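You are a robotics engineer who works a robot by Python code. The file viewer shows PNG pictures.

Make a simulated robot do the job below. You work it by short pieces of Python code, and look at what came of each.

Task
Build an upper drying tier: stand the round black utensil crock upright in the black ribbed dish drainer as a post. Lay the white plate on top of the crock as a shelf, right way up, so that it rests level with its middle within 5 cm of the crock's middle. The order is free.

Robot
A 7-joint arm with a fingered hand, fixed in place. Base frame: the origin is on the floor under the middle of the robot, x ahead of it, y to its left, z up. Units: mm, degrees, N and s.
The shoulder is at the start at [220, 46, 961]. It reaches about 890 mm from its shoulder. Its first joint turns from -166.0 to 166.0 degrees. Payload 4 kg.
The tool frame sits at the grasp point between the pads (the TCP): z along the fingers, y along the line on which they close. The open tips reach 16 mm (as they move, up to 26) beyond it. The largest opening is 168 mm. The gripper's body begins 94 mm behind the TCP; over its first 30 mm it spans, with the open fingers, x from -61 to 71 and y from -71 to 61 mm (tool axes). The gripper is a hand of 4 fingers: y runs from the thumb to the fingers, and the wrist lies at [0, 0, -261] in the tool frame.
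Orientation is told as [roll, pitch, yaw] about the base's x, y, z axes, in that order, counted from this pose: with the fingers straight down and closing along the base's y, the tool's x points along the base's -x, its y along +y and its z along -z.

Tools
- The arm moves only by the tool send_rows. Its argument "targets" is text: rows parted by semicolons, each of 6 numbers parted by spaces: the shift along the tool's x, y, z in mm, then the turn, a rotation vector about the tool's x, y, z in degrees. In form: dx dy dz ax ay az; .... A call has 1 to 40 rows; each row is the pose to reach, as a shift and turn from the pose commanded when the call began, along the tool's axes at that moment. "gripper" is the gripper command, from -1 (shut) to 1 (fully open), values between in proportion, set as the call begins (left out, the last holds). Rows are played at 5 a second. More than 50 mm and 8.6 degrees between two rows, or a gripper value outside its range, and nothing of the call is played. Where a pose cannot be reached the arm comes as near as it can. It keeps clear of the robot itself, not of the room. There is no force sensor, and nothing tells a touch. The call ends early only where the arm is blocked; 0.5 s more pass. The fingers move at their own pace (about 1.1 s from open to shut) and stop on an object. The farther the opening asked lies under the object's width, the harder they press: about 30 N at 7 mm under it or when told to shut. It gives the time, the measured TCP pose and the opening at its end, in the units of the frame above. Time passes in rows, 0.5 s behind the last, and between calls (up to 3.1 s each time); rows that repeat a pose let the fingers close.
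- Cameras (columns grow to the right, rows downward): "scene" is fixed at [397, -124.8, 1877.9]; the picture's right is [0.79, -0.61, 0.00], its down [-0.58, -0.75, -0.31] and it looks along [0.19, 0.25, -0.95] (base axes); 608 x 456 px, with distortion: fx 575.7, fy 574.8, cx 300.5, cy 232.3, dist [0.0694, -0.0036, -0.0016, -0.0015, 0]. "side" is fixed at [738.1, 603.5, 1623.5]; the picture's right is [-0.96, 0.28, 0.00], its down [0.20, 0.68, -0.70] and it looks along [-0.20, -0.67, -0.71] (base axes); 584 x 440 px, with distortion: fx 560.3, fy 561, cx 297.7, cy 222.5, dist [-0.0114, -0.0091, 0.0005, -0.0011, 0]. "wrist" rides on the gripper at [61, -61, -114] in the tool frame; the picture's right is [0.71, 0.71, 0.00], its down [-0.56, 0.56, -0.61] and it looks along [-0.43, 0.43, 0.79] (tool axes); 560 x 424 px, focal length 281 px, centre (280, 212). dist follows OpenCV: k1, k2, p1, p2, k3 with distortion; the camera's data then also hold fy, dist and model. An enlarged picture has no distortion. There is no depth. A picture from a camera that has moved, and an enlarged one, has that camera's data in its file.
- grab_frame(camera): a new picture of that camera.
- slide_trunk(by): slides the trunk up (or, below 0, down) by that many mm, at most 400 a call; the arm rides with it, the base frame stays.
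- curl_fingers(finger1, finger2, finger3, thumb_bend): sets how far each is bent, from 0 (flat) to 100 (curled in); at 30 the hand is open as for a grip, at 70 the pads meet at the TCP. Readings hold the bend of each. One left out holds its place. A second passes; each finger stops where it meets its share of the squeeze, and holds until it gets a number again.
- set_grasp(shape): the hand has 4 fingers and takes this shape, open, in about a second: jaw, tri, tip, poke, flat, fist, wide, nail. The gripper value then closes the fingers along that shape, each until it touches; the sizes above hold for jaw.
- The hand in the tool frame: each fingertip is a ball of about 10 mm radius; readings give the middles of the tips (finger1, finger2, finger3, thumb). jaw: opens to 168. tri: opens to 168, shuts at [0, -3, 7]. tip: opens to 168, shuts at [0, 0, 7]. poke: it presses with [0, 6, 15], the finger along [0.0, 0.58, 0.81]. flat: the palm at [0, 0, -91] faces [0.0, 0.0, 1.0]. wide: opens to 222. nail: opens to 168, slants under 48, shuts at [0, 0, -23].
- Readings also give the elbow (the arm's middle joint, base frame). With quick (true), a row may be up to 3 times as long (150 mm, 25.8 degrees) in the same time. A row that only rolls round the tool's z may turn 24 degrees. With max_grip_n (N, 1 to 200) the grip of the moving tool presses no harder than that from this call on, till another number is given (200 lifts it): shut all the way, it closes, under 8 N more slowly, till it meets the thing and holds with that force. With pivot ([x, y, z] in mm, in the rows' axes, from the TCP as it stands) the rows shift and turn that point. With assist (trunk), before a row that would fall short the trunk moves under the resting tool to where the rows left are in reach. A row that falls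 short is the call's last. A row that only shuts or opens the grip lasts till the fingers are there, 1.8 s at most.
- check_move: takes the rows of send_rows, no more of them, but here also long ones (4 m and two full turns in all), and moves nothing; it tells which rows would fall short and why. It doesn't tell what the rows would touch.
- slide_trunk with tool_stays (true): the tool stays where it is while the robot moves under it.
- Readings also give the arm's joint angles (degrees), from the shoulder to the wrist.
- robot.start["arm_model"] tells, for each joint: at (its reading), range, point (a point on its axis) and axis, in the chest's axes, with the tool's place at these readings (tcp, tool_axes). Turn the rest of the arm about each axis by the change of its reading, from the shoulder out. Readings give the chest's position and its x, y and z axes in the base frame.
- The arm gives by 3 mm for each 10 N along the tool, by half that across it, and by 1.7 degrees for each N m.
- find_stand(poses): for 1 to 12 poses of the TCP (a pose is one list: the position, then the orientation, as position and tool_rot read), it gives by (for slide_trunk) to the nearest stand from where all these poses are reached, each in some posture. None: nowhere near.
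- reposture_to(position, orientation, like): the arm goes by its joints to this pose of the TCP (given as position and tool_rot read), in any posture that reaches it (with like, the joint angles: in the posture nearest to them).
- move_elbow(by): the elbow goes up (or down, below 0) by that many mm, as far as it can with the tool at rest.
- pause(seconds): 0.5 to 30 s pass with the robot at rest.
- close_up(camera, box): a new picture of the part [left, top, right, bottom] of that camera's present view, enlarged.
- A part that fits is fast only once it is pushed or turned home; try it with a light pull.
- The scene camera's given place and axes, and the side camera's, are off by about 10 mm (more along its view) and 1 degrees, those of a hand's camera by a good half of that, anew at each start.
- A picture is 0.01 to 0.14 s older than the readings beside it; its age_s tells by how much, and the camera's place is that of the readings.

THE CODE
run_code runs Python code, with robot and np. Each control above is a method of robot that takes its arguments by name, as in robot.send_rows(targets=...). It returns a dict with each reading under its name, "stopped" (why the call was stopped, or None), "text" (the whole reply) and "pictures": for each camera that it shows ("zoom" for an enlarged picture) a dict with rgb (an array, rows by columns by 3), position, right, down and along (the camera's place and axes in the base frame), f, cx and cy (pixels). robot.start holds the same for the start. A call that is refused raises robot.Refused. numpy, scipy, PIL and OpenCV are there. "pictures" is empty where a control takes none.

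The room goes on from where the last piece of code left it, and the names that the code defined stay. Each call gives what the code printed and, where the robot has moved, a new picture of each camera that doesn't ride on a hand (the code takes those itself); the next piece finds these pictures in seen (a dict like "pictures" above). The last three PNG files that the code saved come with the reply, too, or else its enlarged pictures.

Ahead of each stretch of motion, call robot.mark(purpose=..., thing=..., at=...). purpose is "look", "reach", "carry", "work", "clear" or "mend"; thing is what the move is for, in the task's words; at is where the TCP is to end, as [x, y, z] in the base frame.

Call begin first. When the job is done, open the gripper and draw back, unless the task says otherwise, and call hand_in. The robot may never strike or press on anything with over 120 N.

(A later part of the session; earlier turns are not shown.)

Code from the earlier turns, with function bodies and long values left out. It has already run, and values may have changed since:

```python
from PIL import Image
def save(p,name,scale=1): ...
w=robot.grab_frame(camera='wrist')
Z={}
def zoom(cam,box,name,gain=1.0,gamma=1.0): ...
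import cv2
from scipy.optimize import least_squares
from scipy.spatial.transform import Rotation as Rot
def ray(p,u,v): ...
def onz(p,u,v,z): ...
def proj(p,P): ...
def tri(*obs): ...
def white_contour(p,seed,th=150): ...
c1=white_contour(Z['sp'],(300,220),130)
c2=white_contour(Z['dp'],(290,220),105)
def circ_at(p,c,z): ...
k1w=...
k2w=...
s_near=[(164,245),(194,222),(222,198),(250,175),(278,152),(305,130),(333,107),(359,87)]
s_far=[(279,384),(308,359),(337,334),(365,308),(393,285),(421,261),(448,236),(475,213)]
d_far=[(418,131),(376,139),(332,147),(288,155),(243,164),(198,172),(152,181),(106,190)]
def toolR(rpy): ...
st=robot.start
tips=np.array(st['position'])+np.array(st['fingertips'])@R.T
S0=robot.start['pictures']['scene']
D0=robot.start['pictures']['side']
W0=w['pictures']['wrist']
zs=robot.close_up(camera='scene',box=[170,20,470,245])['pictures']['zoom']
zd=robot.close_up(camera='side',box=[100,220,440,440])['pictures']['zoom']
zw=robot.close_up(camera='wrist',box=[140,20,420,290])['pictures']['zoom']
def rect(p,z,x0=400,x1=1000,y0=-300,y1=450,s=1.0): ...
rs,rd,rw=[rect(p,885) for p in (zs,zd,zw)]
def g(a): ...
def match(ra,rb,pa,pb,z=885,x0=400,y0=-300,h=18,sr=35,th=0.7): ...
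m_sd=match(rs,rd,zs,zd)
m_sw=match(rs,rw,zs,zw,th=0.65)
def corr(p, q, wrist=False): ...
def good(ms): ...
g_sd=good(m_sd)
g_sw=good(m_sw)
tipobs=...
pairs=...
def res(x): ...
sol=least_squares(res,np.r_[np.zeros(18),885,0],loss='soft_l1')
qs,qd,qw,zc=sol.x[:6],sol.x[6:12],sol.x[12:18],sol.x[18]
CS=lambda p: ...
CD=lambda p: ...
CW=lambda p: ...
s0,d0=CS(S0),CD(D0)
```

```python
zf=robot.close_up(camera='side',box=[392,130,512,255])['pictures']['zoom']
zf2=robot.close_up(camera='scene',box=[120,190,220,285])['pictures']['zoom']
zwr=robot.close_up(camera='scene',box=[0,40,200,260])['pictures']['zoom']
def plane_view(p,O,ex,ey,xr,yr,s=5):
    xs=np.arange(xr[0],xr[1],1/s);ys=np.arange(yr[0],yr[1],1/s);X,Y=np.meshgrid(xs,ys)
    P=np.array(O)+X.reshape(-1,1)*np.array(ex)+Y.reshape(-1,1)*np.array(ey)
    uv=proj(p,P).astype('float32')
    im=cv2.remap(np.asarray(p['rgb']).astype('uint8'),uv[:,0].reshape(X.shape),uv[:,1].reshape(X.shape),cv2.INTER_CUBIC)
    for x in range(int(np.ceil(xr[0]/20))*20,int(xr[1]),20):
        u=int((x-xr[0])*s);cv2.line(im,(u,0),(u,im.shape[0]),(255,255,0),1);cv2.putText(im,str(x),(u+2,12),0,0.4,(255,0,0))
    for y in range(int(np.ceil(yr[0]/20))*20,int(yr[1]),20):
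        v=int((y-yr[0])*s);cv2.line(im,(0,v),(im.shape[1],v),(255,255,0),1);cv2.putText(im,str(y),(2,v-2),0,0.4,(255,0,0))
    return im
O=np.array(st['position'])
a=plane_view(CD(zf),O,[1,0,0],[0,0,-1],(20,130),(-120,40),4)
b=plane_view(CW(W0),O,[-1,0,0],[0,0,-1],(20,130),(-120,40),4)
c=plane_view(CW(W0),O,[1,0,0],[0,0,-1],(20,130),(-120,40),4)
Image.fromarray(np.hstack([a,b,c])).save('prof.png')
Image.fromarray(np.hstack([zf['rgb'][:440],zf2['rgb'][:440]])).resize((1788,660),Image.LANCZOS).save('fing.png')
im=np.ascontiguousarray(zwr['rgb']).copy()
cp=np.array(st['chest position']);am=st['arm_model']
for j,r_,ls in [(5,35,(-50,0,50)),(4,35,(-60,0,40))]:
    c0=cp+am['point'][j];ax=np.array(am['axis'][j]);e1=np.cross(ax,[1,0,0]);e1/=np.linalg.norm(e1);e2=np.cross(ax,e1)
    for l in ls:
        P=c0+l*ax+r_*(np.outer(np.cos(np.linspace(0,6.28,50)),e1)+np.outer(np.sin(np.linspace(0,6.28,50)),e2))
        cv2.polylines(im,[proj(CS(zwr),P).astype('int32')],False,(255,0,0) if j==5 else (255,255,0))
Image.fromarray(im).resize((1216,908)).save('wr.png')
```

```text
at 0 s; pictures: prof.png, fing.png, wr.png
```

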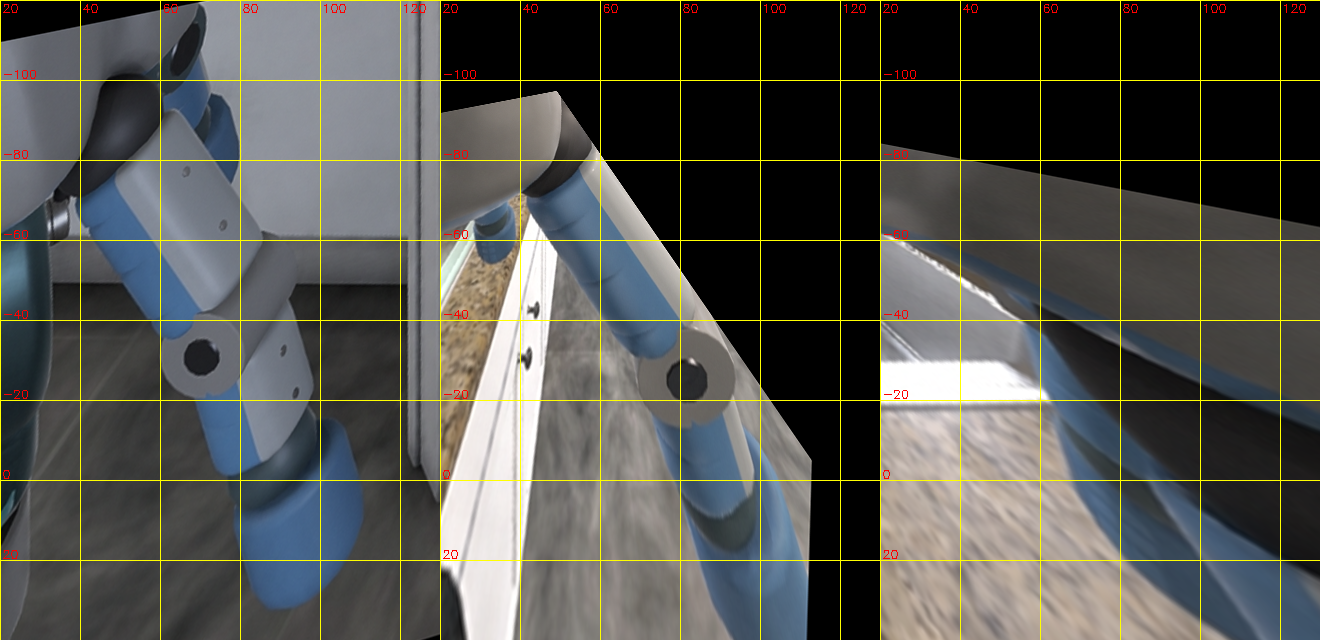

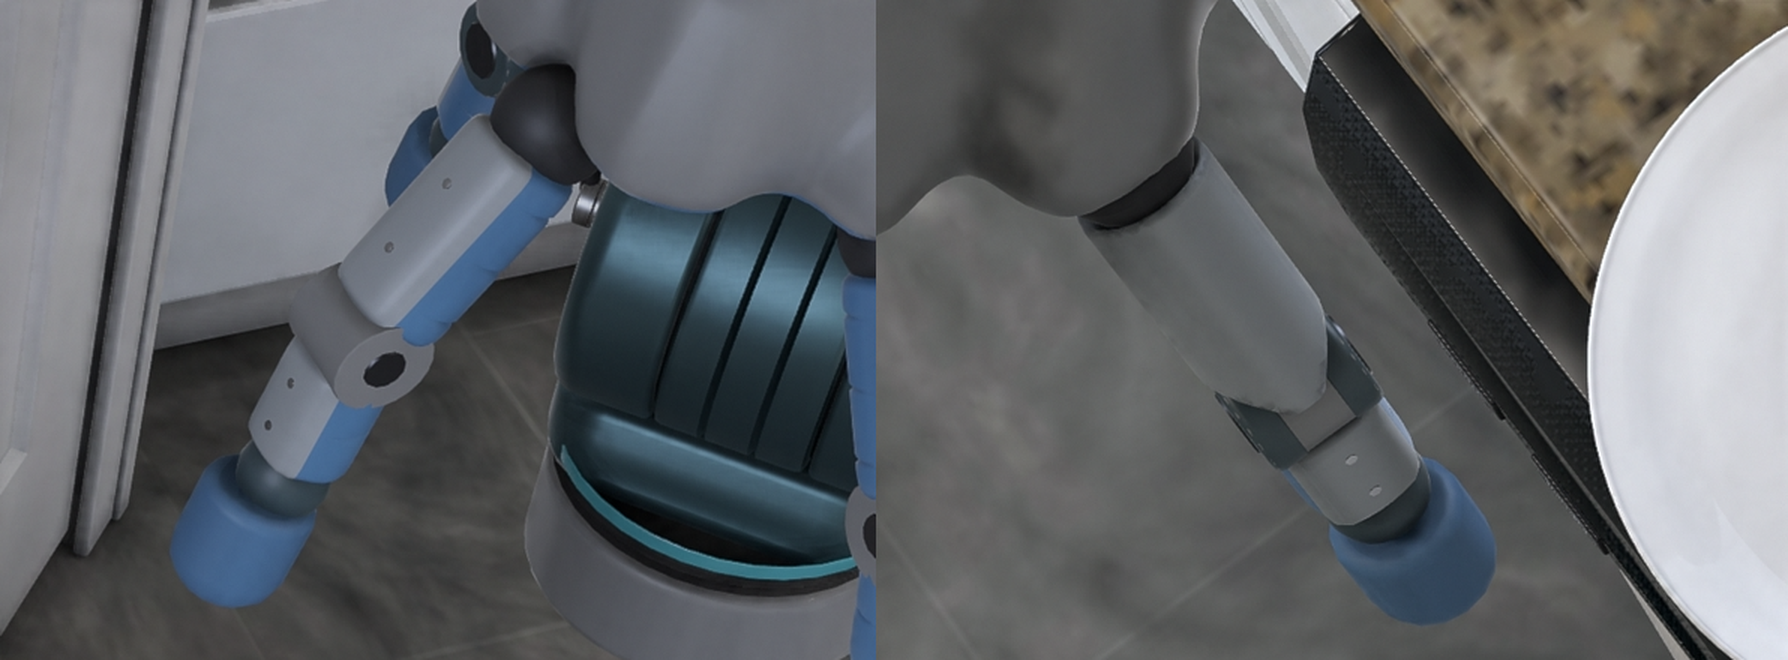

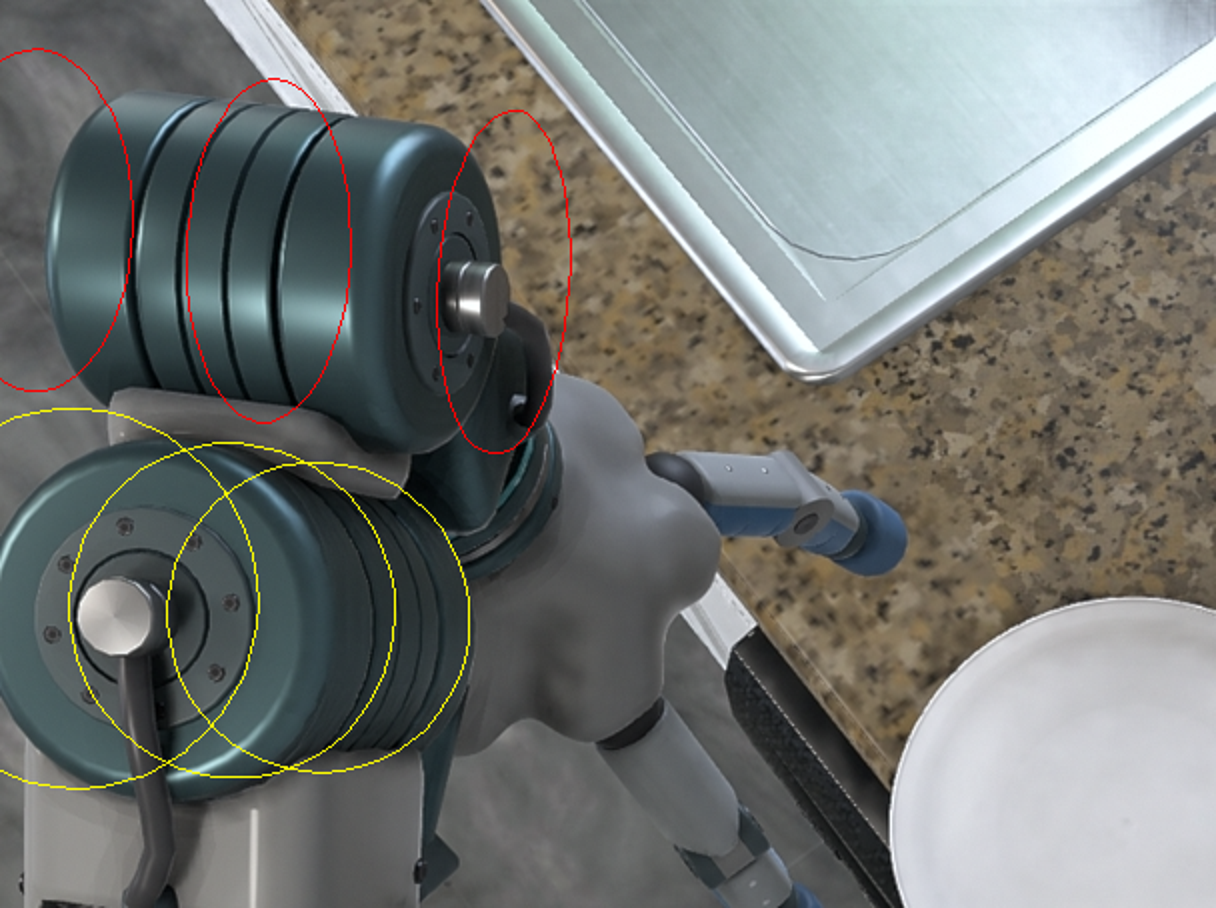

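```python
from scipy.interpolate import CubicSpline, PchipInterpolator
from scipy.spatial.transform import Slerp
R0=np.array([[-1,0,0],[0,1,0],[0,0,-1.]])
def ori(yaw,tilt=0,head=0):
    # hand yawed about its own axis, then tilted so that the fingers point toward heading 'head'
    ax=np.array([np.sin(np.radians(head)),-np.cos(np.radians(head)),0])
    return Rot.from_rotvec(ax*np.radians(tilt)).as_matrix()@Rot.from_euler('z',yaw,degrees=True).as_matrix()@R0
def rpy(R): return Rot.from_matrix(R@R0.T).as_euler('xyz',degrees=True).round(2).tolist()
cmd={'p':np.array(st['position'],float),'R':toolR(st['tool_rot'])}
def path(wps,step=32,astep=5.0,n=None,start=None):
    s=start or cmd
    P=np.array([s['p']]+[np.array(w_[0],float) for w_ in wps]);Rs=Rot.from_matrix([s['R']]+[w_[1] for w_ in wps])
    d=np.maximum(np.linalg.norm(np.diff(P,axis=0),axis=1)/step,np.degrees((Rs[:-1].inv()*Rs[1:]).magnitude())/astep)+1e-6
    t=np.r_[0,np.cumsum(d)]
    n=n or max(2,int(np.ceil(t[-1]*1.3))+1)
    u=np.arange(1,n+1)/n; u=0.4*u+0.6*(3*u**2-2*u**3)
    f=PchipInterpolator(t,P);rv=PchipInterpolator(t,(Rs[0].inv()*Rs).as_rotvec())
    return [(f(x),(Rs[0]*Rot.from_rotvec(rv(x))).as_matrix()) for x in u*t[-1]]
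def rows(ps):
    return '; '.join(' '.join('%.2f'%v for v in np.r_[cmd['R'].T@(p-cmd['p']),np.degrees(Rot.from_matrix(cmd['R'].T@R).as_rotvec())]) for p,R in ps)
def go(ps,**kw):
    r=robot.send_rows(targets=rows(ps),**kw)
    cmd['p'],cmd['R']=np.array(ps[-1][0]),ps[-1][1]
    print(r['text']);print('commanded',cmd['p'].round(1),rpy(cmd['R']))
    return r
def wrist_of(p,R): return p+R@np.array([0,0,-261.])
poses=[[761,88,1049]+rpy(ori(-45,12)),[745,88,1085]+rpy(ori(-45,16)),[725,75,1130]+rpy(ori(-45,12)),[628,-129,1130]+rpy(ori(-45,12)),[628,-129,1075]+rpy(ori(-45,12)),[542,161,908]+rpy(ori(-45,0)),[631,-129,1140]+rpy(ori(-45,0))]
print(robot.find_stand(poses=poses)['text'])
for p in poses: print(p,wrist_of(np.array(p[:3]),toolR(p[3:])).round(0),robot.find_stand(poses=[p])['text'])
```

```text
by: None
[761, 88, 1049, 8.55, -8.45, -45.63] [ 707.   88. 1304.] by: 0.0
[745, 88, 1085, 11.46, -11.24, -46.13] [ 673.   88. 1336.] by: 0.0
[725, 75, 1130, 8.55, -8.45, -45.63] [ 671.   75. 1385.] by: None
[628, -129, 1130, 8.55, -8.45, -45.63] [ 574. -129. 1385.] by: 0.0
[628, -129, 1075, 8.55, -8.45, -45.63] [ 574. -129. 1330.] by: 0.0
[542, 161, 908, 0.0, 0.0, -45.0] [ 542.  161. 1169.] by: 0.0
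[631, -129, 1140, 0.0, 0.0, -45.0] [ 631. -129. 1401.] by: None
at 0 s; pictures: scene, side
```

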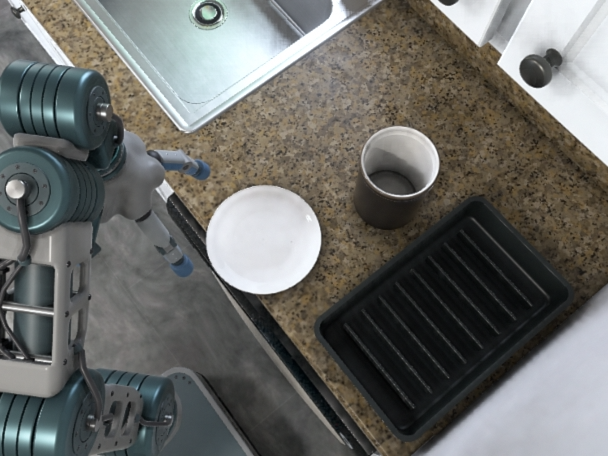

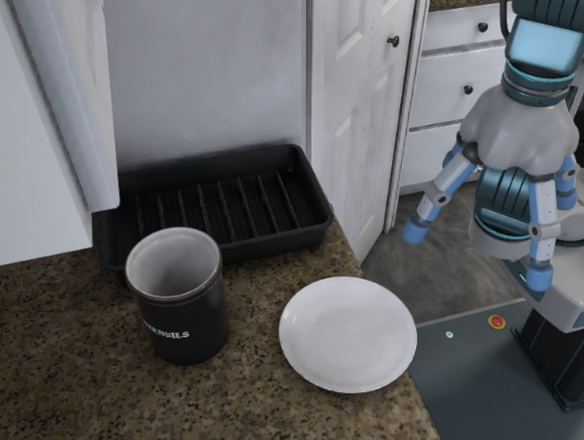

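```python
def ext(p,R,chz):
    W=wrist_of(np.array(p,float),R);h=np.hypot(W[0]-59.6,W[1]-0.8)-166
    return round(float(np.hypot(h,W[2]-chz)),0)
for p in poses: print(p,[ext(p[:3],toolR(p[3:]),z) for z in (1041,1071,1101)])
ps=[(np.array(p[:3],float),toolR(p[3:])) for p in [poses[1],poses[0],poses[2],poses[3],poses[4]]]
print(robot.check_move(targets=rows(ps))['text'])
ps=[(np.array(p[:3],float),toolR(p[3:])) for p in [poses[5],poses[6]]]
print(robot.check_move(targets=rows(ps))['text'])
```

```text
[761, 88, 1049, 8.55, -8.45, -45.63] [554.0, 540.0, 528.0]
[745, 88, 1085, 11.46, -11.24, -46.13] [541.0, 525.0, 511.0]
[725, 75, 1130, 8.55, -8.45, -45.63] [566.0, 549.0, 532.0]
[628, -129, 1130, 8.55, -8.45, -45.63] [501.0, 481.0, 462.0]
[628, -129, 1075, 8.55, -8.45, -45.63] [465.0, 447.0, 430.0]
[542, 161, 908, 0.0, 0.0, -45.0] [365.0, 356.0, 349.0]
[631, -129, 1140, 0.0, 0.0, -45.0] [553.0, 534.0, 516.0]
would fall short: row 3 (row 3: the arm can't take that pose from this posture; short by 56.0 mm and 0.0 degrees; another posture of the arm reaches the last pose; with assist the robot looks for a place from which the rows are in reach)
fingertips at the last pose, as now bent (base frame): [[564.0, -64.0, 1055.0], [693.0, -64.0, 1082.0], [692.0, -196.0, 1082.0], [564.0, -195.0, 1055.0]]
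would fall short: row 2 (row 2: joint 6 at its end (1 is at the shoulder); short by 6.0 mm and 0.0 degrees; the last pose is in reach with the trunk moved by 50.0 mm; with assist the robot looks for a place from which the rows are in reach)
fingertips at the last pose, as now bent (base frame): [[564.0, -64.0, 1133.0], [696.0, -64.0, 1133.0], [695.0, -196.0, 1133.0], [564.0, -195.0, 1133.0]]
at 0 s; pictures: scene, side
```

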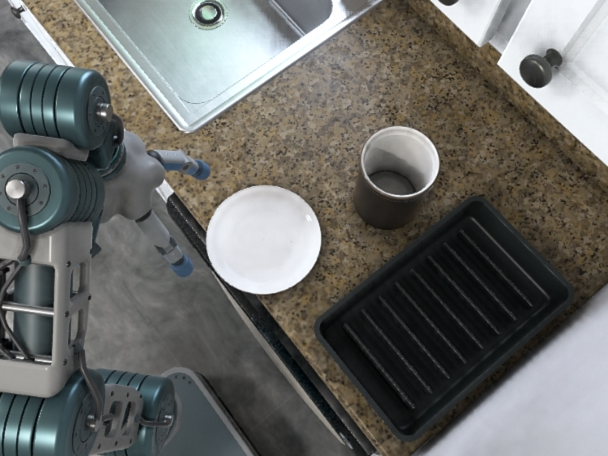

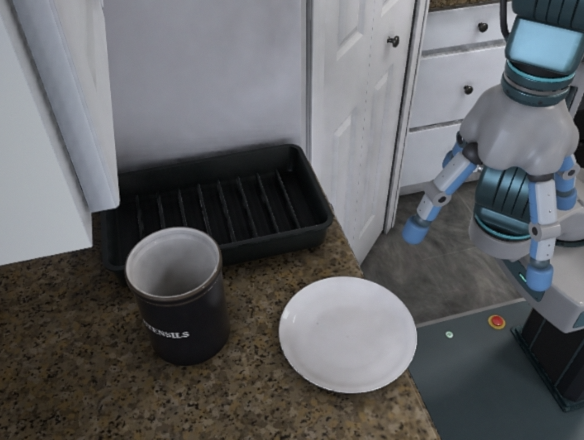

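```python
robot.mark(purpose='reach',thing='round black utensil crock',at=[761,88,1049])
r=robot.slide_trunk(by=60)
print(r['text'])
cmd['p']=np.array(r['position'],float);cmd['R']=toolR(r['tool_rot'])
V=[]  # views for calibration
def snap(r,tag):
    wp=robot.grab_frame(camera='wrist')['pictures']['wrist']
    V.append(dict(tag=tag,r=r,w=wp,z=robot.close_up(camera='wrist',box=[140,0,420,212])['pictures']['zoom']))
    return V[-1]
snap(r,'up')
pre=path([([600,130,1150],ori(-32,14)),([735,88,1095],ori(-45,17))],step=36)
print(len(pre),[ext(p,R,1101) for p,R in pre])
print(robot.check_move(targets=rows(pre+[(np.array(p[:3],float),toolR(p[3:])) for p in [poses[0],poses[2],poses[3],poses[4]]]))['text'])
print(np.array([wrist_of(p,R) for p,R in pre]).round(0))
```

```text
clock: 1.3
position: [402.8, 217.4, 1239.6]
tool_rot: [0.0, 0.0, 0.0]
finger_gap: 168.1
shape: jaw
bend: [30.0, 30.0, 30.0, 30.0]
fingertips: [[92.9, 0.1, 7.4], [-0.1, 93.1, 7.3], [-92.9, -0.7, 6.7], [-0.6, -92.6, 6.9]]
joint angles: [-15.9, -27.3, -8.9, 78.6, 0.0, 110.3, -46.6]
elbow: [215.1, 44.6, 1363.4]
trunk travel left (down, up): [-585.0, 5.0]
chest position: [-0.5, 0.5, 1101.7]
chest axes: [[1.0, 0.0001, -0.0001], [-0.0001, 1.0, -0.0002], [0.0001, 0.0002, 1.0]]
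16 [463.0, 458.0, 453.0, 448.0, 444.0, 441.0, 439.0, 440.0, 443.0, 449.0, 457.0, 467.0, 477.0, 487.0, 495.0, 502.0]
every row is in reach
fingertips at the last pose, as now bent (base frame): [[564.0, -64.0, 1054.0], [693.0, -64.0, 1081.0], [693.0, -195.0, 1081.0], [564.0, -195.0, 1054.0]]
[[ 408.  212. 1496.]
 [ 414.  204. 1490.]
 [ 424.  195. 1481.]
 [ 435.  185. 1472.]
 [ 449.  175. 1461.]
 [ 465.  165. 1449.]
 [ 483.  155. 1436.]
 [ 503.  145. 1423.]
 [ 525.  135. 1410.]
 [ 548.  126. 1397.]
 [ 571.  117. 1386.]
 [ 593.  109. 1374.]
 [ 613.  102. 1365.]
 [ 632.   96. 1356.]
 [ 647.   92. 1349.]
 [ 659.   88. 1345.]]
at 1 s; pictures: scene, side, 034_zoom.png
```

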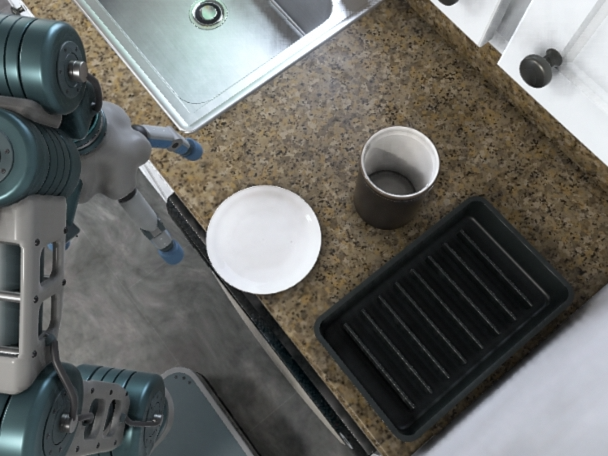

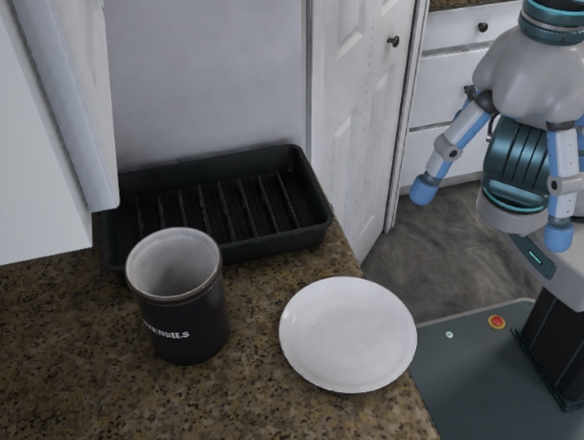

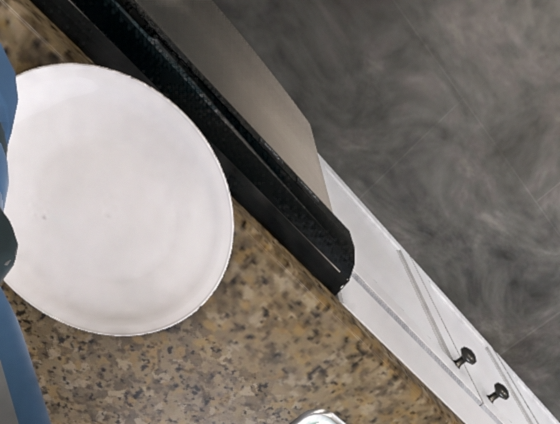

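```python
r=go(pre)
v=snap(r,'precrock')
save(v['w'],'w1.png',2)
v['zs']=robot.close_up(camera='scene',box=[310,90,490,270])['pictures']['zoom']
v['zd']=robot.close_up(camera='side',box=[70,150,300,380])['pictures']['zoom']
save(v['zs'],'zs1.png',2);save(v['zd'],'zd1.png',2)
```

```text
clock: 5.2
position: [733.7, 88.9, 1093.8]
tool_rot: [12.1, -11.9, -46.3]
finger_gap: 168.1
shape: jaw
bend: [30.0, 30.0, 30.0, 30.0]
fingertips: [[92.9, 0.1, 7.4], [-0.1, 93.1, 7.3], [-92.9, -0.7, 6.7], [-0.6, -92.6, 6.9]]
joint angles: [-36.6, 45.3, 49.6, 25.5, -53.9, 86.9, 0.5]
elbow: [414.7, 66.4, 1243.7]
joints allow a turn about the tool's z of: [210.0, -200.0]
trunk travel left (down, up): [-585.0, 5.0]
chest position: [-0.2, 0.3, 1100.1]
chest axes: [[1.0, 0.0, 0.0001], [0.0, 1.0, -0.0001], [-0.0001, 0.0001, 1.0]]
commanded [ 735.   88. 1095.] [12.2, -11.93, -46.28]
at 5 s; pictures: scene, side, w1.png, zs1.png, zd1.png
```

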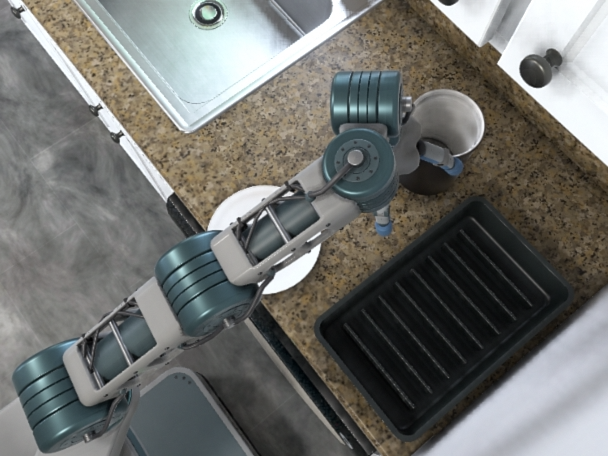

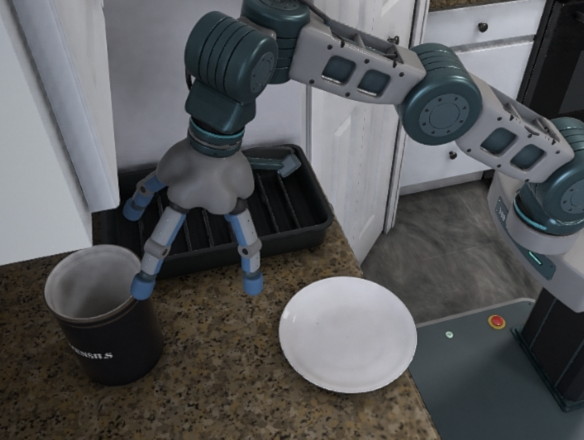

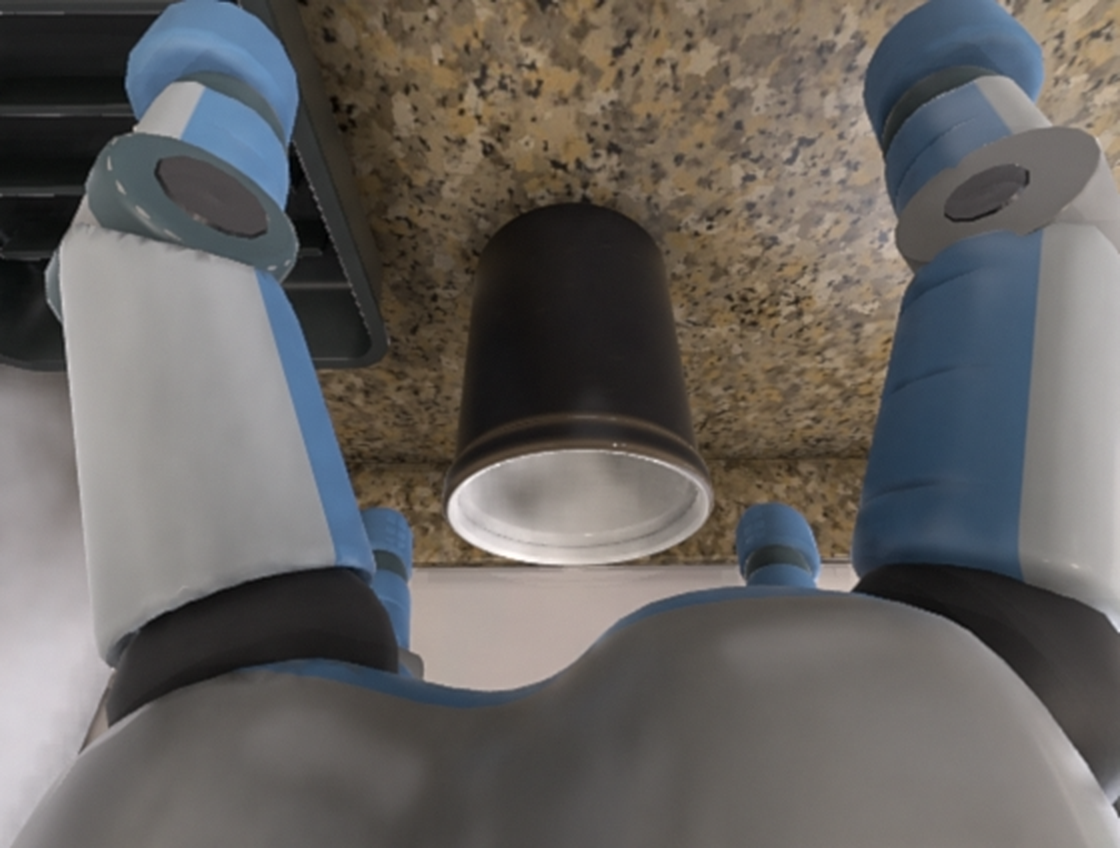

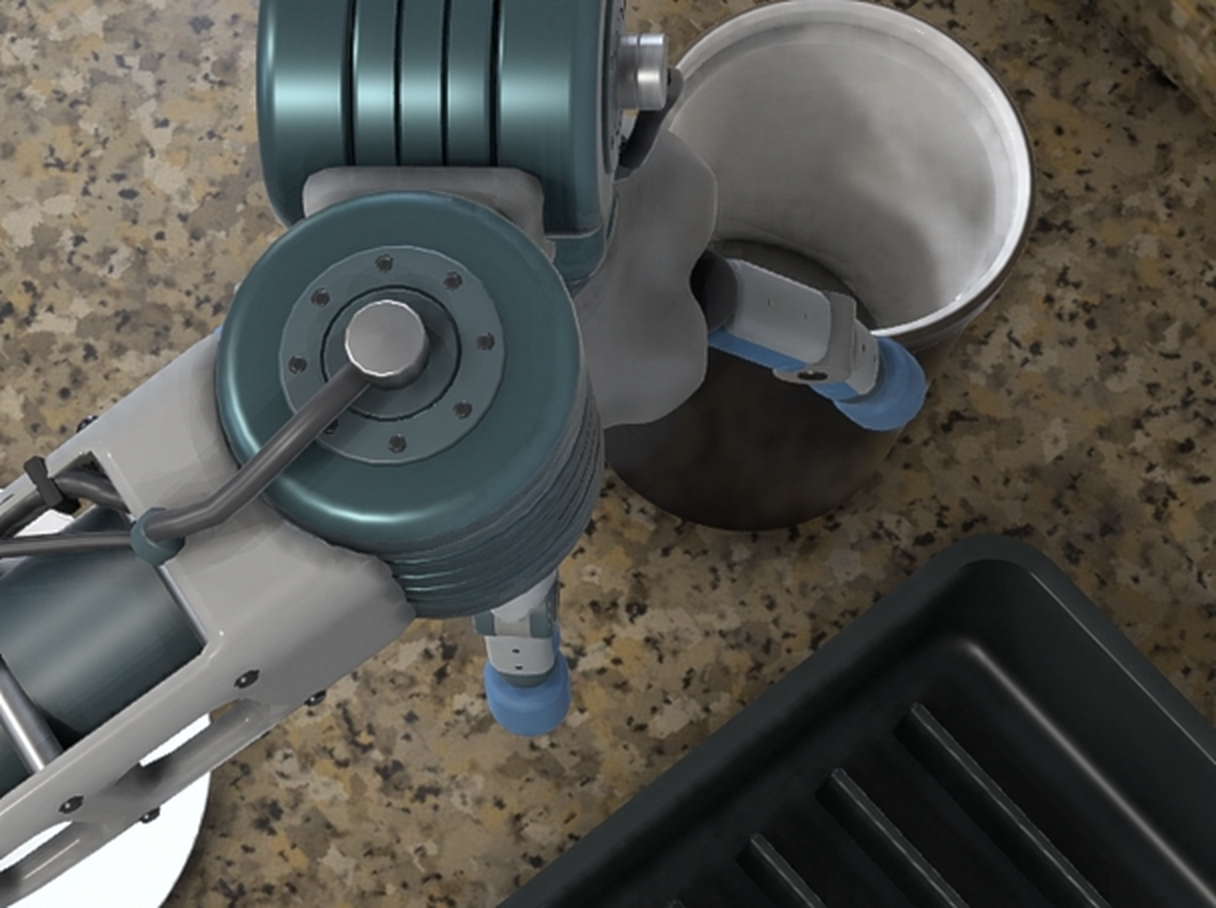

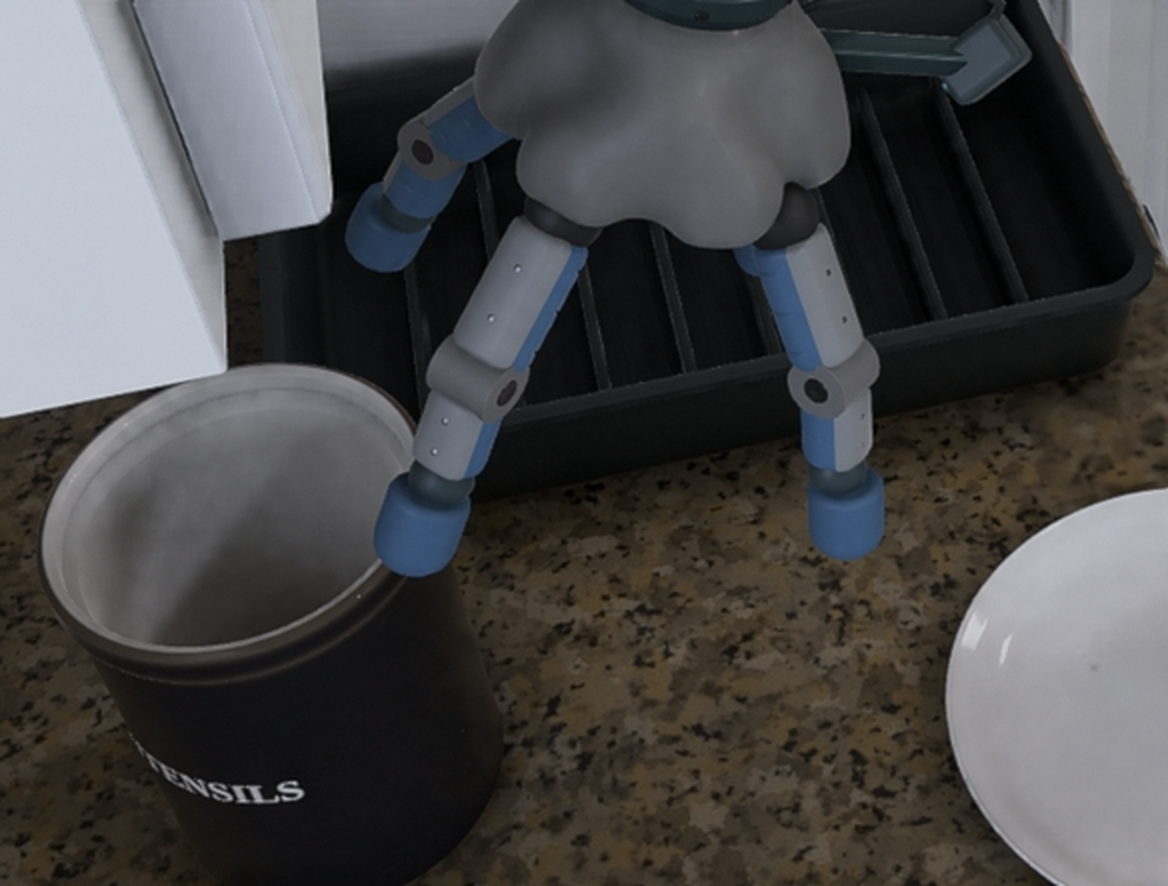

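```python
zoom('scene',[385,75,505,205],'sc2',gamma=0.7)
zoom('side',[30,230,180,395],'dc2',gamma=0.7)
zoom('wrist',[195,85,385,295],'wc2',gamma=0.8)
R=toolR(r['tool_rot']); tips1=np.array(r['position'])+np.array(r['fingertips'])@R.T
print(tips1.round(1))
print(proj(CS(v['zs']),tips1)*2,proj(CD(v['zd']),tips1)*2,proj(CW(v['w']),tips1)*2)
```

```text
sc2 (454, 608, 3) {'position': array([ 397. , -124.8, 1877.9]), 'right': array([ 0.7918, -0.6108,  0.    ]), 'down': array([-0.5805, -0.7526, -0.3109]), 'along': array([ 0.1899,  0.2462, -0.9505]), 'f': 2023.0, 'cx': -200.4, 'cy': 549.3, 'age_s': 0.074}
dc2 (443, 584, 3) {'position': array([ 738.1,  603.5, 1623.5]), 'right': array([-0.9605,  0.2784,  0.    ]), 'down': array([ 0.1982,  0.6837, -0.7024]), 'along': array([-0.1955, -0.6746, -0.7118]), 'f': 1500.8, 'cx': 807.0, 'cy': -20.1, 'age_s': 0.091}
wc2 (424, 560, 3) {'position': array([ 617.8,   88.1, 1178.9]), 'right': array([-5.0e-04,  1.0e+00, -2.5e-03]), 'down': array([0.5764, 0.0024, 0.8171]), 'along': array([ 0.8171, -0.0011, -0.5764]), 'f': 567.0, 'cx': 259.8, 'cy': 256.4, 'age_s': 0.027}
[[ 673.1  154.7 1067.6]
 [ 798.9  154.6 1105.9]
 [ 798.    22.7 1106.4]
 [ 673.4   23.  1068.3]]
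[[246.06272929 359.22429071]
 [575.17304605  68.44439801]
 [873.20558489 383.2553408 ]
 [529.92505435 677.2213527 ]] [[841.39780567 503.42888102]
 [420.83629065 512.43607927]
 [393.1819203  217.93061105]
 [764.12187376 229.37875057]] [[948.019707    92.01815407]
 [775.54840604 555.96721153]
 [370.00189174 556.7990683 ]
 [221.6436421   95.69647732]]
at 5 s; pictures: sc2.png, dc2.png, wc2.png
```

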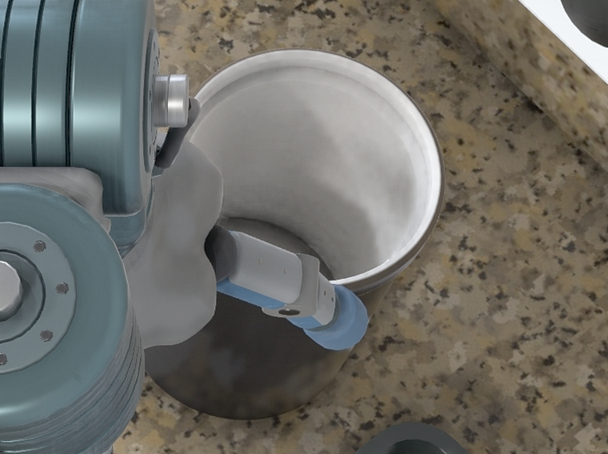

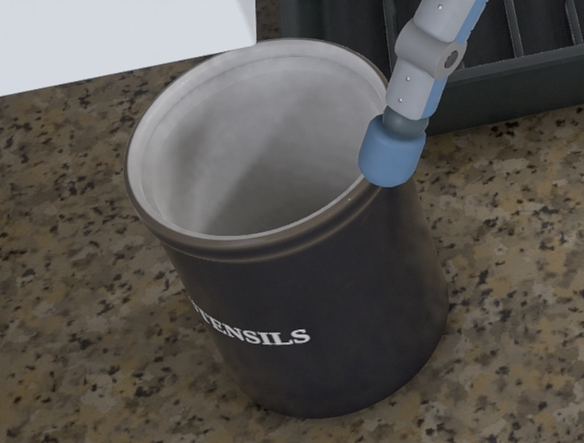

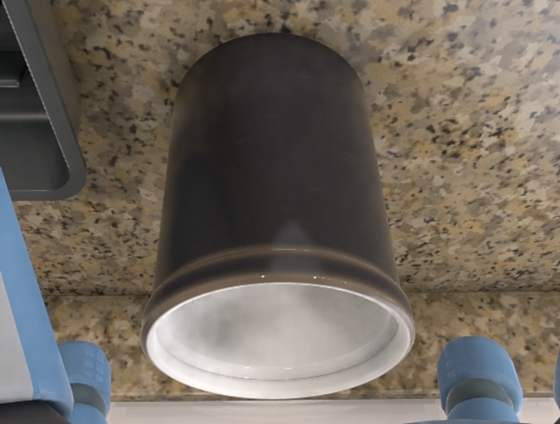

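```python
zw1=robot.close_up(camera='wrist',box=[150,0,440,220])['pictures']['zoom']
zs1=robot.close_up(camera='scene',box=[330,60,560,260])['pictures']['zoom']
def match2(pa,pb,ca,cb,z,**kw):
    ra,rb=rect(ca(pa),z),rect(cb(pb),z)
    ms=match(ra,rb,ca(pa),cb(pb),z=z,**kw)
    return [m for m in ms if np.linalg.norm(m[3])<15]
m1=good(match2(zs,zw1,CS,CW,zc,h=14,sr=16,th=0.75))
m2=good(match2(zs,V[0]['z'],CS,CW,zc,h=14,sr=16,th=0.75))
print(len(m1),len(m2))
for m in m1[::3]:print(m[2].round(0),m[3].round(1),round(m[4],2))
for m in m2[::3]:print(m[2].round(0),m[3].round(1),round(m[4],2))
ks=np.array([(200,108),(240,69),(305,51),(370,70),(420,113),(441,180),(425,235),(385,272),(340,285)],float)
kd=np.array([(128,165),(150,110),(205,62),(285,39),(345,50),(380,78),(340,196),(290,227),(230,240),(170,229),(138,200)],float)
kw=np.array([(146,342),(165,310),(215,290),(280,282),(345,290),(395,310),(411,335),(395,366),(345,390),(280,399),(210,392),(165,370)],float)
tipobs=[('s',Z['sh'],tips[2],st,(364,112)),('s',Z['sh'],tips[3],st,(308,385)),('d',Z['dh'],tips[0],st,(514,197)),('d',Z['dh'],tips[1],st,(456,371)),('d',Z['dh'],tips[2],st,(180,265)),
 ('s',v['zs'],tips1[2],r,(881/2,385/2)),('s',v['zs'],tips1[3],r,(528/2,691/2)),('d',v['zd'],tips1[0],r,(846/2,515/2)),('d',v['zd'],tips1[1],r,(422/2,524/2)),('d',v['zd'],tips1[2],r,(388/2,226/2))]
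sets=[(zd,'d',g_sd),(zw,'w',g_sw),(zw1,'w',m1),(V[0]['z'],'w',m2)]
def circ_res(p,pts,c):
    P=np.array([onz(p,u,v_,c[2]) for u,v_ in pts]);return np.hypot(P[:,0]-c[0],P[:,1]-c[1])-c[3]
def res(x):
    q={'s':x[:6],'d':x[6:12],'w':x[12:18]};zc=x[18]
    r_=[q['s'][:3]/[7,7,12],q['s'][3:]/0.7,q['d'][:3]/[7,7,12],q['d'][3:]/0.7,q['w'][:3]/4,q['w'][3:]/0.4]
    a=corr(zs,q['s'])
    for p,k,ms in sets:
        b=corr(p,q[k]);wt=0.7*max(1,np.sqrt(len(ms)/15))
        for m in ms: r_.append((onz(a,*m[0],zc)-onz(b,*m[1],zc))[:2]/wt)
    r_.append(circ_res(corr(Z['sc2'],q['s']),ks,x[20:24])/1)
    r_.append(circ_res(corr(Z['dc2'],q['d']),kd,x[20:24])/1)
    r_.append(circ_res(corr(Z['wc2'],q['w']),kw,x[20:24])/1)
    for (pa,ua,va),(pb,ub,vb) in pairs:
        o1,d1=ray(corr(pa,q['s']),ua,va);o2,d2=ray(corr(pb,q['d']),ub,vb);n=np.cross(d1,d2);r_.append([(o2-o1)@n/np.linalg.norm(n)/1.5])
    for cam,p,T,rr,uv in tipobs:
        zt=toolR(rr['tool_rot'])[:,2];rad=T-rr['position']-7*zt
        r_.append((proj(corr(p,q[cam]),T+x[19]*zt+x[24]*rad/93)[0]-uv)/p['f']*700/1.3)
    r_.append([x[19]/6,x[24]/4])
    return np.concatenate(r_)
sol=least_squares(res,np.r_[qs,qd,qw,zc,3,850,95,1061,60,0],loss='soft_l1')
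np.set_printoptions(suppress=True,linewidth=150)
print(sol.x.round(2),sol.cost)
print('sd',np.sqrt(np.diag(np.linalg.inv(sol.jac.T@sol.jac))).round(2))
print(res(sol.x)[-64:].round(1))
qs,qd,qw,zc=sol.x[:6],sol.x[6:12],sol.x[12:18],sol.x[18]
```

```text
34 32
[766.  18. 898.] [ 1.1 -1.7  0. ] 0.88
[838.  18. 898.] [ 1.3 -2.   0. ] 0.98
[742. 186. 898.] [ 1.4 -1.5  0. ] 0.97
[934. 186. 898.] [ 0.6 -2.   0. ] 0.77
[790. 210. 898.] [ 1.3 -1.6  0. ] 0.92
[934. 210. 898.] [ 0.5 -2.   0. ] 0.97
[838. 234. 898.] [ 0.9 -1.9  0. ] 0.98
[910. 234. 898.] [ 0.5 -2.1  0. ] 0.97
[862. 258. 898.] [ 0.7 -2.1  0. ] 0.97
[934. 258. 898.] [ 0.3 -2.2  0. ] 0.98
[934. 282. 898.] [ 0.1 -2.5  0. ] 0.97
[958. 306. 898.] [-0.2 -2.9  0. ] 0.97
[670. 186. 898.] [0.5 0.7 0. ] 0.75
[694. 210. 898.] [-0.1  0.5  0. ] 0.98
[694. 234. 898.] [-0.1  0.4  0. ] 0.97
[670. 258. 898.] [-0.2  0.4  0. ] 0.98
[598. 282. 898.] [-0.3  0.3  0. ] 0.98
[670. 282. 898.] [-0.3  0.3  0. ] 0.98
[550. 306. 898.] [-0.3 -0.   0. ] 0.99
[622. 306. 898.] [-0.3  0.3  0. ] 0.98
[574. 330. 898.] [-0.4  0.1  0. ] 0.96
[574. 354. 898.] [-0.4  0.2  0. ] 0.97
[574. 378. 898.] [-0.5  0.   0. ] 0.97
[  -3.32  -15.33   -3.18   -0.3     0.45    0.92    3.31   -3.58   15.48    0.18   -0.72   -0.02   -4.98    3.04    3.28   -0.27    0.1     0.43
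  901.78   -2.29  863.01   90.95 1065.19   59.98    1.7 ] 25.55600941885728
sd [2.94 2.69 1.84 0.15 0.17 0.1  2.35 3.53 1.8  0.22 0.18 0.12 0.96 2.59 2.63 0.12 0.1  0.09 4.35 3.64 1.69 0.8  3.7  0.32 0.64]
[-4.  -2.4  0.2 -0.2  0.3  0.2  0.5  0.5 -0.5 -0.3 -1.4 -0.3  0.3 -0.2  0.1 -1.6 -0.1  0.4  0.4 -0.3 -0.2  0.8  0.1  0.2 -0.3  1.   0.9  0.5  0.5
  0.2  0.3 -1.7 -0.2  0.4  0.1  0.3  0.   0.1 -0.4 -0.1  0.2  0.5 -0.8  0.6  1.8 -0.2 -0.1 -0.4  0.3 -0.  -0.5  0.8 -0.8 -0.1  0.1 -1.3  0.3 -0.2
 -0.8  0.3  0.4 -0.4 -0.4  0.4]
at 5 s; pictures: 046_zoom.png, 047_zoom.png
```

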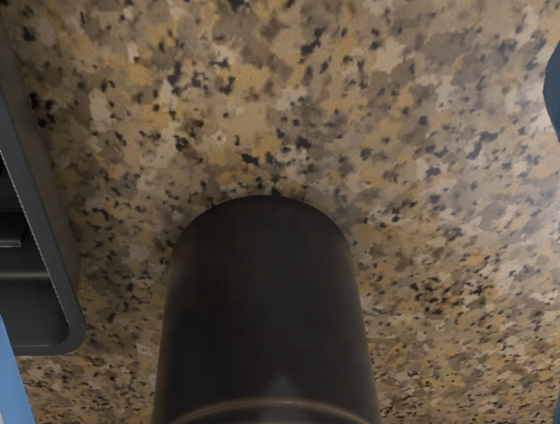

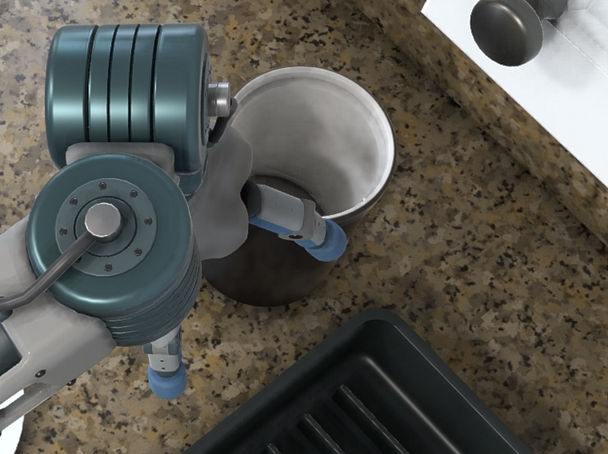

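```python
CR=np.array([863.,91,1065])
Rg=ori(0,35);pg=np.array([866,91,1046.])-13.6*Rg[:,2]
ap=path([([795,90,1088],ori(-10,30)),(pg,Rg)],step=28,astep=6)
def finger_pts(tp):
    out=[]
    for t in np.array(tp,float):
        b=np.r_[t[:2]/np.linalg.norm(t[:2])*47,-87]
        out+= [b+(t-b)*s for s in np.linspace(0,1,12)]
    return np.array(out)
def clear_crock(p,R,tp,c=CR):
    P=p+finger_pts(tp)@R.T
    dr=np.maximum(np.hypot(P[:,0]-c[0],P[:,1]-c[1])-62.5,0);dz=np.maximum(P[:,2]-c[2],0)
    return round(float(np.hypot(dr,dz).min()-13),1)
tp=[[124,0,-15],[0,94,7],[-124,0,-15],[0,-94,7]]
print(pg,len(ap),[clear_crock(p,R,tp) for p,R in ap],[ext(p,R,1101) for p,R in ap])
carry=[(pg+[-30,0,50],Rg),(pg+[-80,-30,80],Rg),(np.array([625,-129,1135]),Rg),(np.array([625,-129,1083]),Rg)]
print(robot.check_move(targets=rows(ap+carry))['text'])
print('plate',[(round(zc+dz),circ_at(CS(Z['sp']),c1,zc+dz)[0],circ_at(CD(Z['dp']),c2,zc+dz)[0]) for dz in (17,20,23)])
for a,b in pairs: print(tri((CS(a[0]),*a[1:]),(CD(b[0]),*b[1:])))
print('rib near',[onz(CS(Z['sd']),*uv,zc+26).round(0) for uv in s_near])
```

```text
[ 858.19936047   91.         1057.1404678 ] 13 [39.3, 41.9, 44.4, 46.0, 46.2, 44.9, 42.2, 38.6, 34.3, 26.8, 19.4, 13.0, 8.5] [499.0, 495.0, 492.0, 489.0, 488.0, 488.0, 490.0, 492.0, 495.0, 500.0, 507.0, 513.0, 518.0]
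every row is in reach
fingertips at the last pose, as now bent (base frame): [[552.0, -129.0, 1023.0], [628.0, -36.0, 1077.0], [704.0, -129.0, 1130.0], [628.0, -222.0, 1077.0]]
plate [(919, array([541.5, 161.6, 100.1]), array([540.3, 158.2, 100.5])), (922, array([541.1, 160.7,  99.8]), array([541.1, 160.1, 100.1])), (925, array([540.6, 159.9,  99.5]), array([542. , 162. ,  99.7]))]
(array([576.79562669, 128.33610622, 907.89578023]), [0.1, 0.1])
(array([540.69430659, 162.83052211, 908.0289683 ]), [0.3, 0.3])
(array([ 554.592536  , -213.62788392,  929.40902655]), [0.0, 0.0])
(array([ 591.21749408, -213.93255251,  929.00372903]), [0.2, 0.2])
(array([ 628.74337142, -214.35635163,  928.72163552]), [0.0, 0.0])
(array([ 666.1569219 , -213.26355661,  929.849851  ]), [0.0, 0.0])
(array([ 703.48792854, -214.69997923,  927.73891683]), [0.3, 0.3])
(array([ 740.81840814, -215.02244828,  927.95819213]), [0.1, 0.1])
(array([ 778.54236328, -214.01549244,  928.44782044]), [0.1, 0.1])
(array([ 815.88673113, -214.53437171,  927.67695389]), [0.4, 0.4])
rib near [array([554., -46., 928.]), array([592., -47., 928.]), array([630., -46., 928.]), array([667., -46., 928.]), array([705., -46., 928.]), array([742., -46., 928.]), array([781., -46., 928.]), array([817., -47., 928.])]
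at 5 s; pictures: scene, side
```

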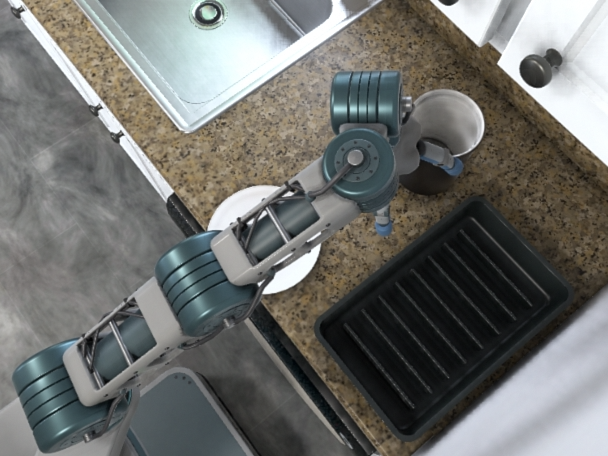

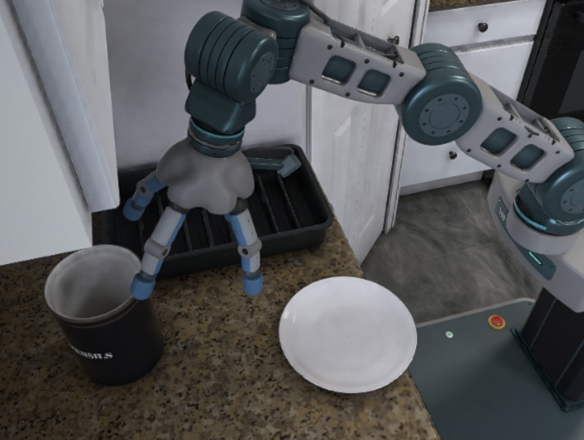

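```python
robot.mark(purpose='reach',thing='round black utensil crock',at=pg.round(0).tolist())
r=robot.set_grasp(shape='tip');print(r['text'])
r=go(ap)
v=snap(r,'atcrock')
save(v['w'],'w2.png',2)
v['zs']=robot.close_up(camera='scene',box=[360,60,520,220])['pictures']['zoom']
v['zd']=robot.close_up(camera='side',box=[10,180,240,400])['pictures']['zoom']
def draw(p,C,name,circles=(),pts=(),scale=2,gamma=0.8):
    im=(255*(np.asarray(p['rgb'])/255.)**gamma).astype('uint8');im=cv2.resize(im,None,fx=scale,fy=scale,interpolation=cv2.INTER_CUBIC)
    t=np.linspace(0,2*np.pi,72)
    for c in circles:
        P=np.stack([c[0]+c[3]*np.cos(t),c[1]+c[3]*np.sin(t),0*t+c[2]],1)
        for u in (proj(C(p),P)+0.5)*scale-0.5: cv2.circle(im,tuple(np.round(u).astype(int)),1,(255,0,0),-1)
    for P in pts: cv2.circle(im,tuple(np.round((proj(C(p),np.array(P,float))[0]+0.5)*scale-0.5).astype(int)),4,(0,255,0),1)
    Image.fromarray(im).save(name)
tipsof=lambda r:np.array(r['position'])+np.array(r['fingertips'])@toolR(r['tool_rot']).T
print(tipsof(r).round(1))
draw(v['w'],CW,'w2.png',[(863,91,1065,60)],tipsof(r));draw(v['zs'],CS,'zs2.png',[(863,91,1065,60)],tipsof(r));draw(v['zd'],CD,'zd2.png',[(863,91,1065,60)],tipsof(r))
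```

```text
clock: 6.1
position: [733.8, 88.9, 1093.9]
tool_rot: [12.2, -12.0, -46.3]
finger_gap: 168.1
shape: tip
bend: [7.0, 30.0, 7.0, 30.0]
fingertips: [[121.0, -1.0, -10.0], [-0.1, 93.1, 7.3], [-121.2, 0.4, -8.9], [-0.6, -92.6, 6.9]]
joint angles: [-36.8, 45.6, 49.7, 25.4, -54.1, 86.9, 0.6]
elbow: [414.7, 66.4, 1243.7]
trunk travel left (down, up): [-585.0, 5.0]
chest position: [0.0, 0.3, 1100.1]
chest axes: [[1.0, 0.0, -0.0001], [0.0, 1.0, -0.0001], [0.0001, 0.0001, 1.0]]
clock: 9.4
position: [858.8, 90.4, 1056.7]
tool_rot: [-0.1, -35.0, 0.2]
finger_gap: 168.1
shape: tip
bend: [5.0, 30.0, 5.0, 30.0]
fingertips: [[124.6, 0.2, -11.5], [-0.1, 93.1, 7.3], [-123.8, -0.5, -12.0], [-0.6, -92.6, 6.9]]
joint angles: [-41.9, 44.7, 66.3, 10.6, -4.2, 67.9, -88.5]
elbow: [441.7, 97.9, 1170.8]
joints allow a turn about the tool's z of: [260.0, -80.0]
trunk travel left (down, up): [-585.0, 5.0]
chest position: [-0.3, 0.3, 1096.4]
chest axes: [[1.0, 0.0, -0.0004], [0.0, 1.0, -0.0001], [0.0004, 0.0001, 1.0]]
commanded [ 858.2   91.  1057.1] [-0.0, -35.0, 0.0]
[[ 750.1   90.2  994.7]
 [ 862.8  183.5 1050.6]
 [ 953.3   90.3 1137.5]
 [ 863.5   -2.2 1051.5]]
at 9 s; pictures: scene, side, w2.png, zs2.png, zd2.png
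```

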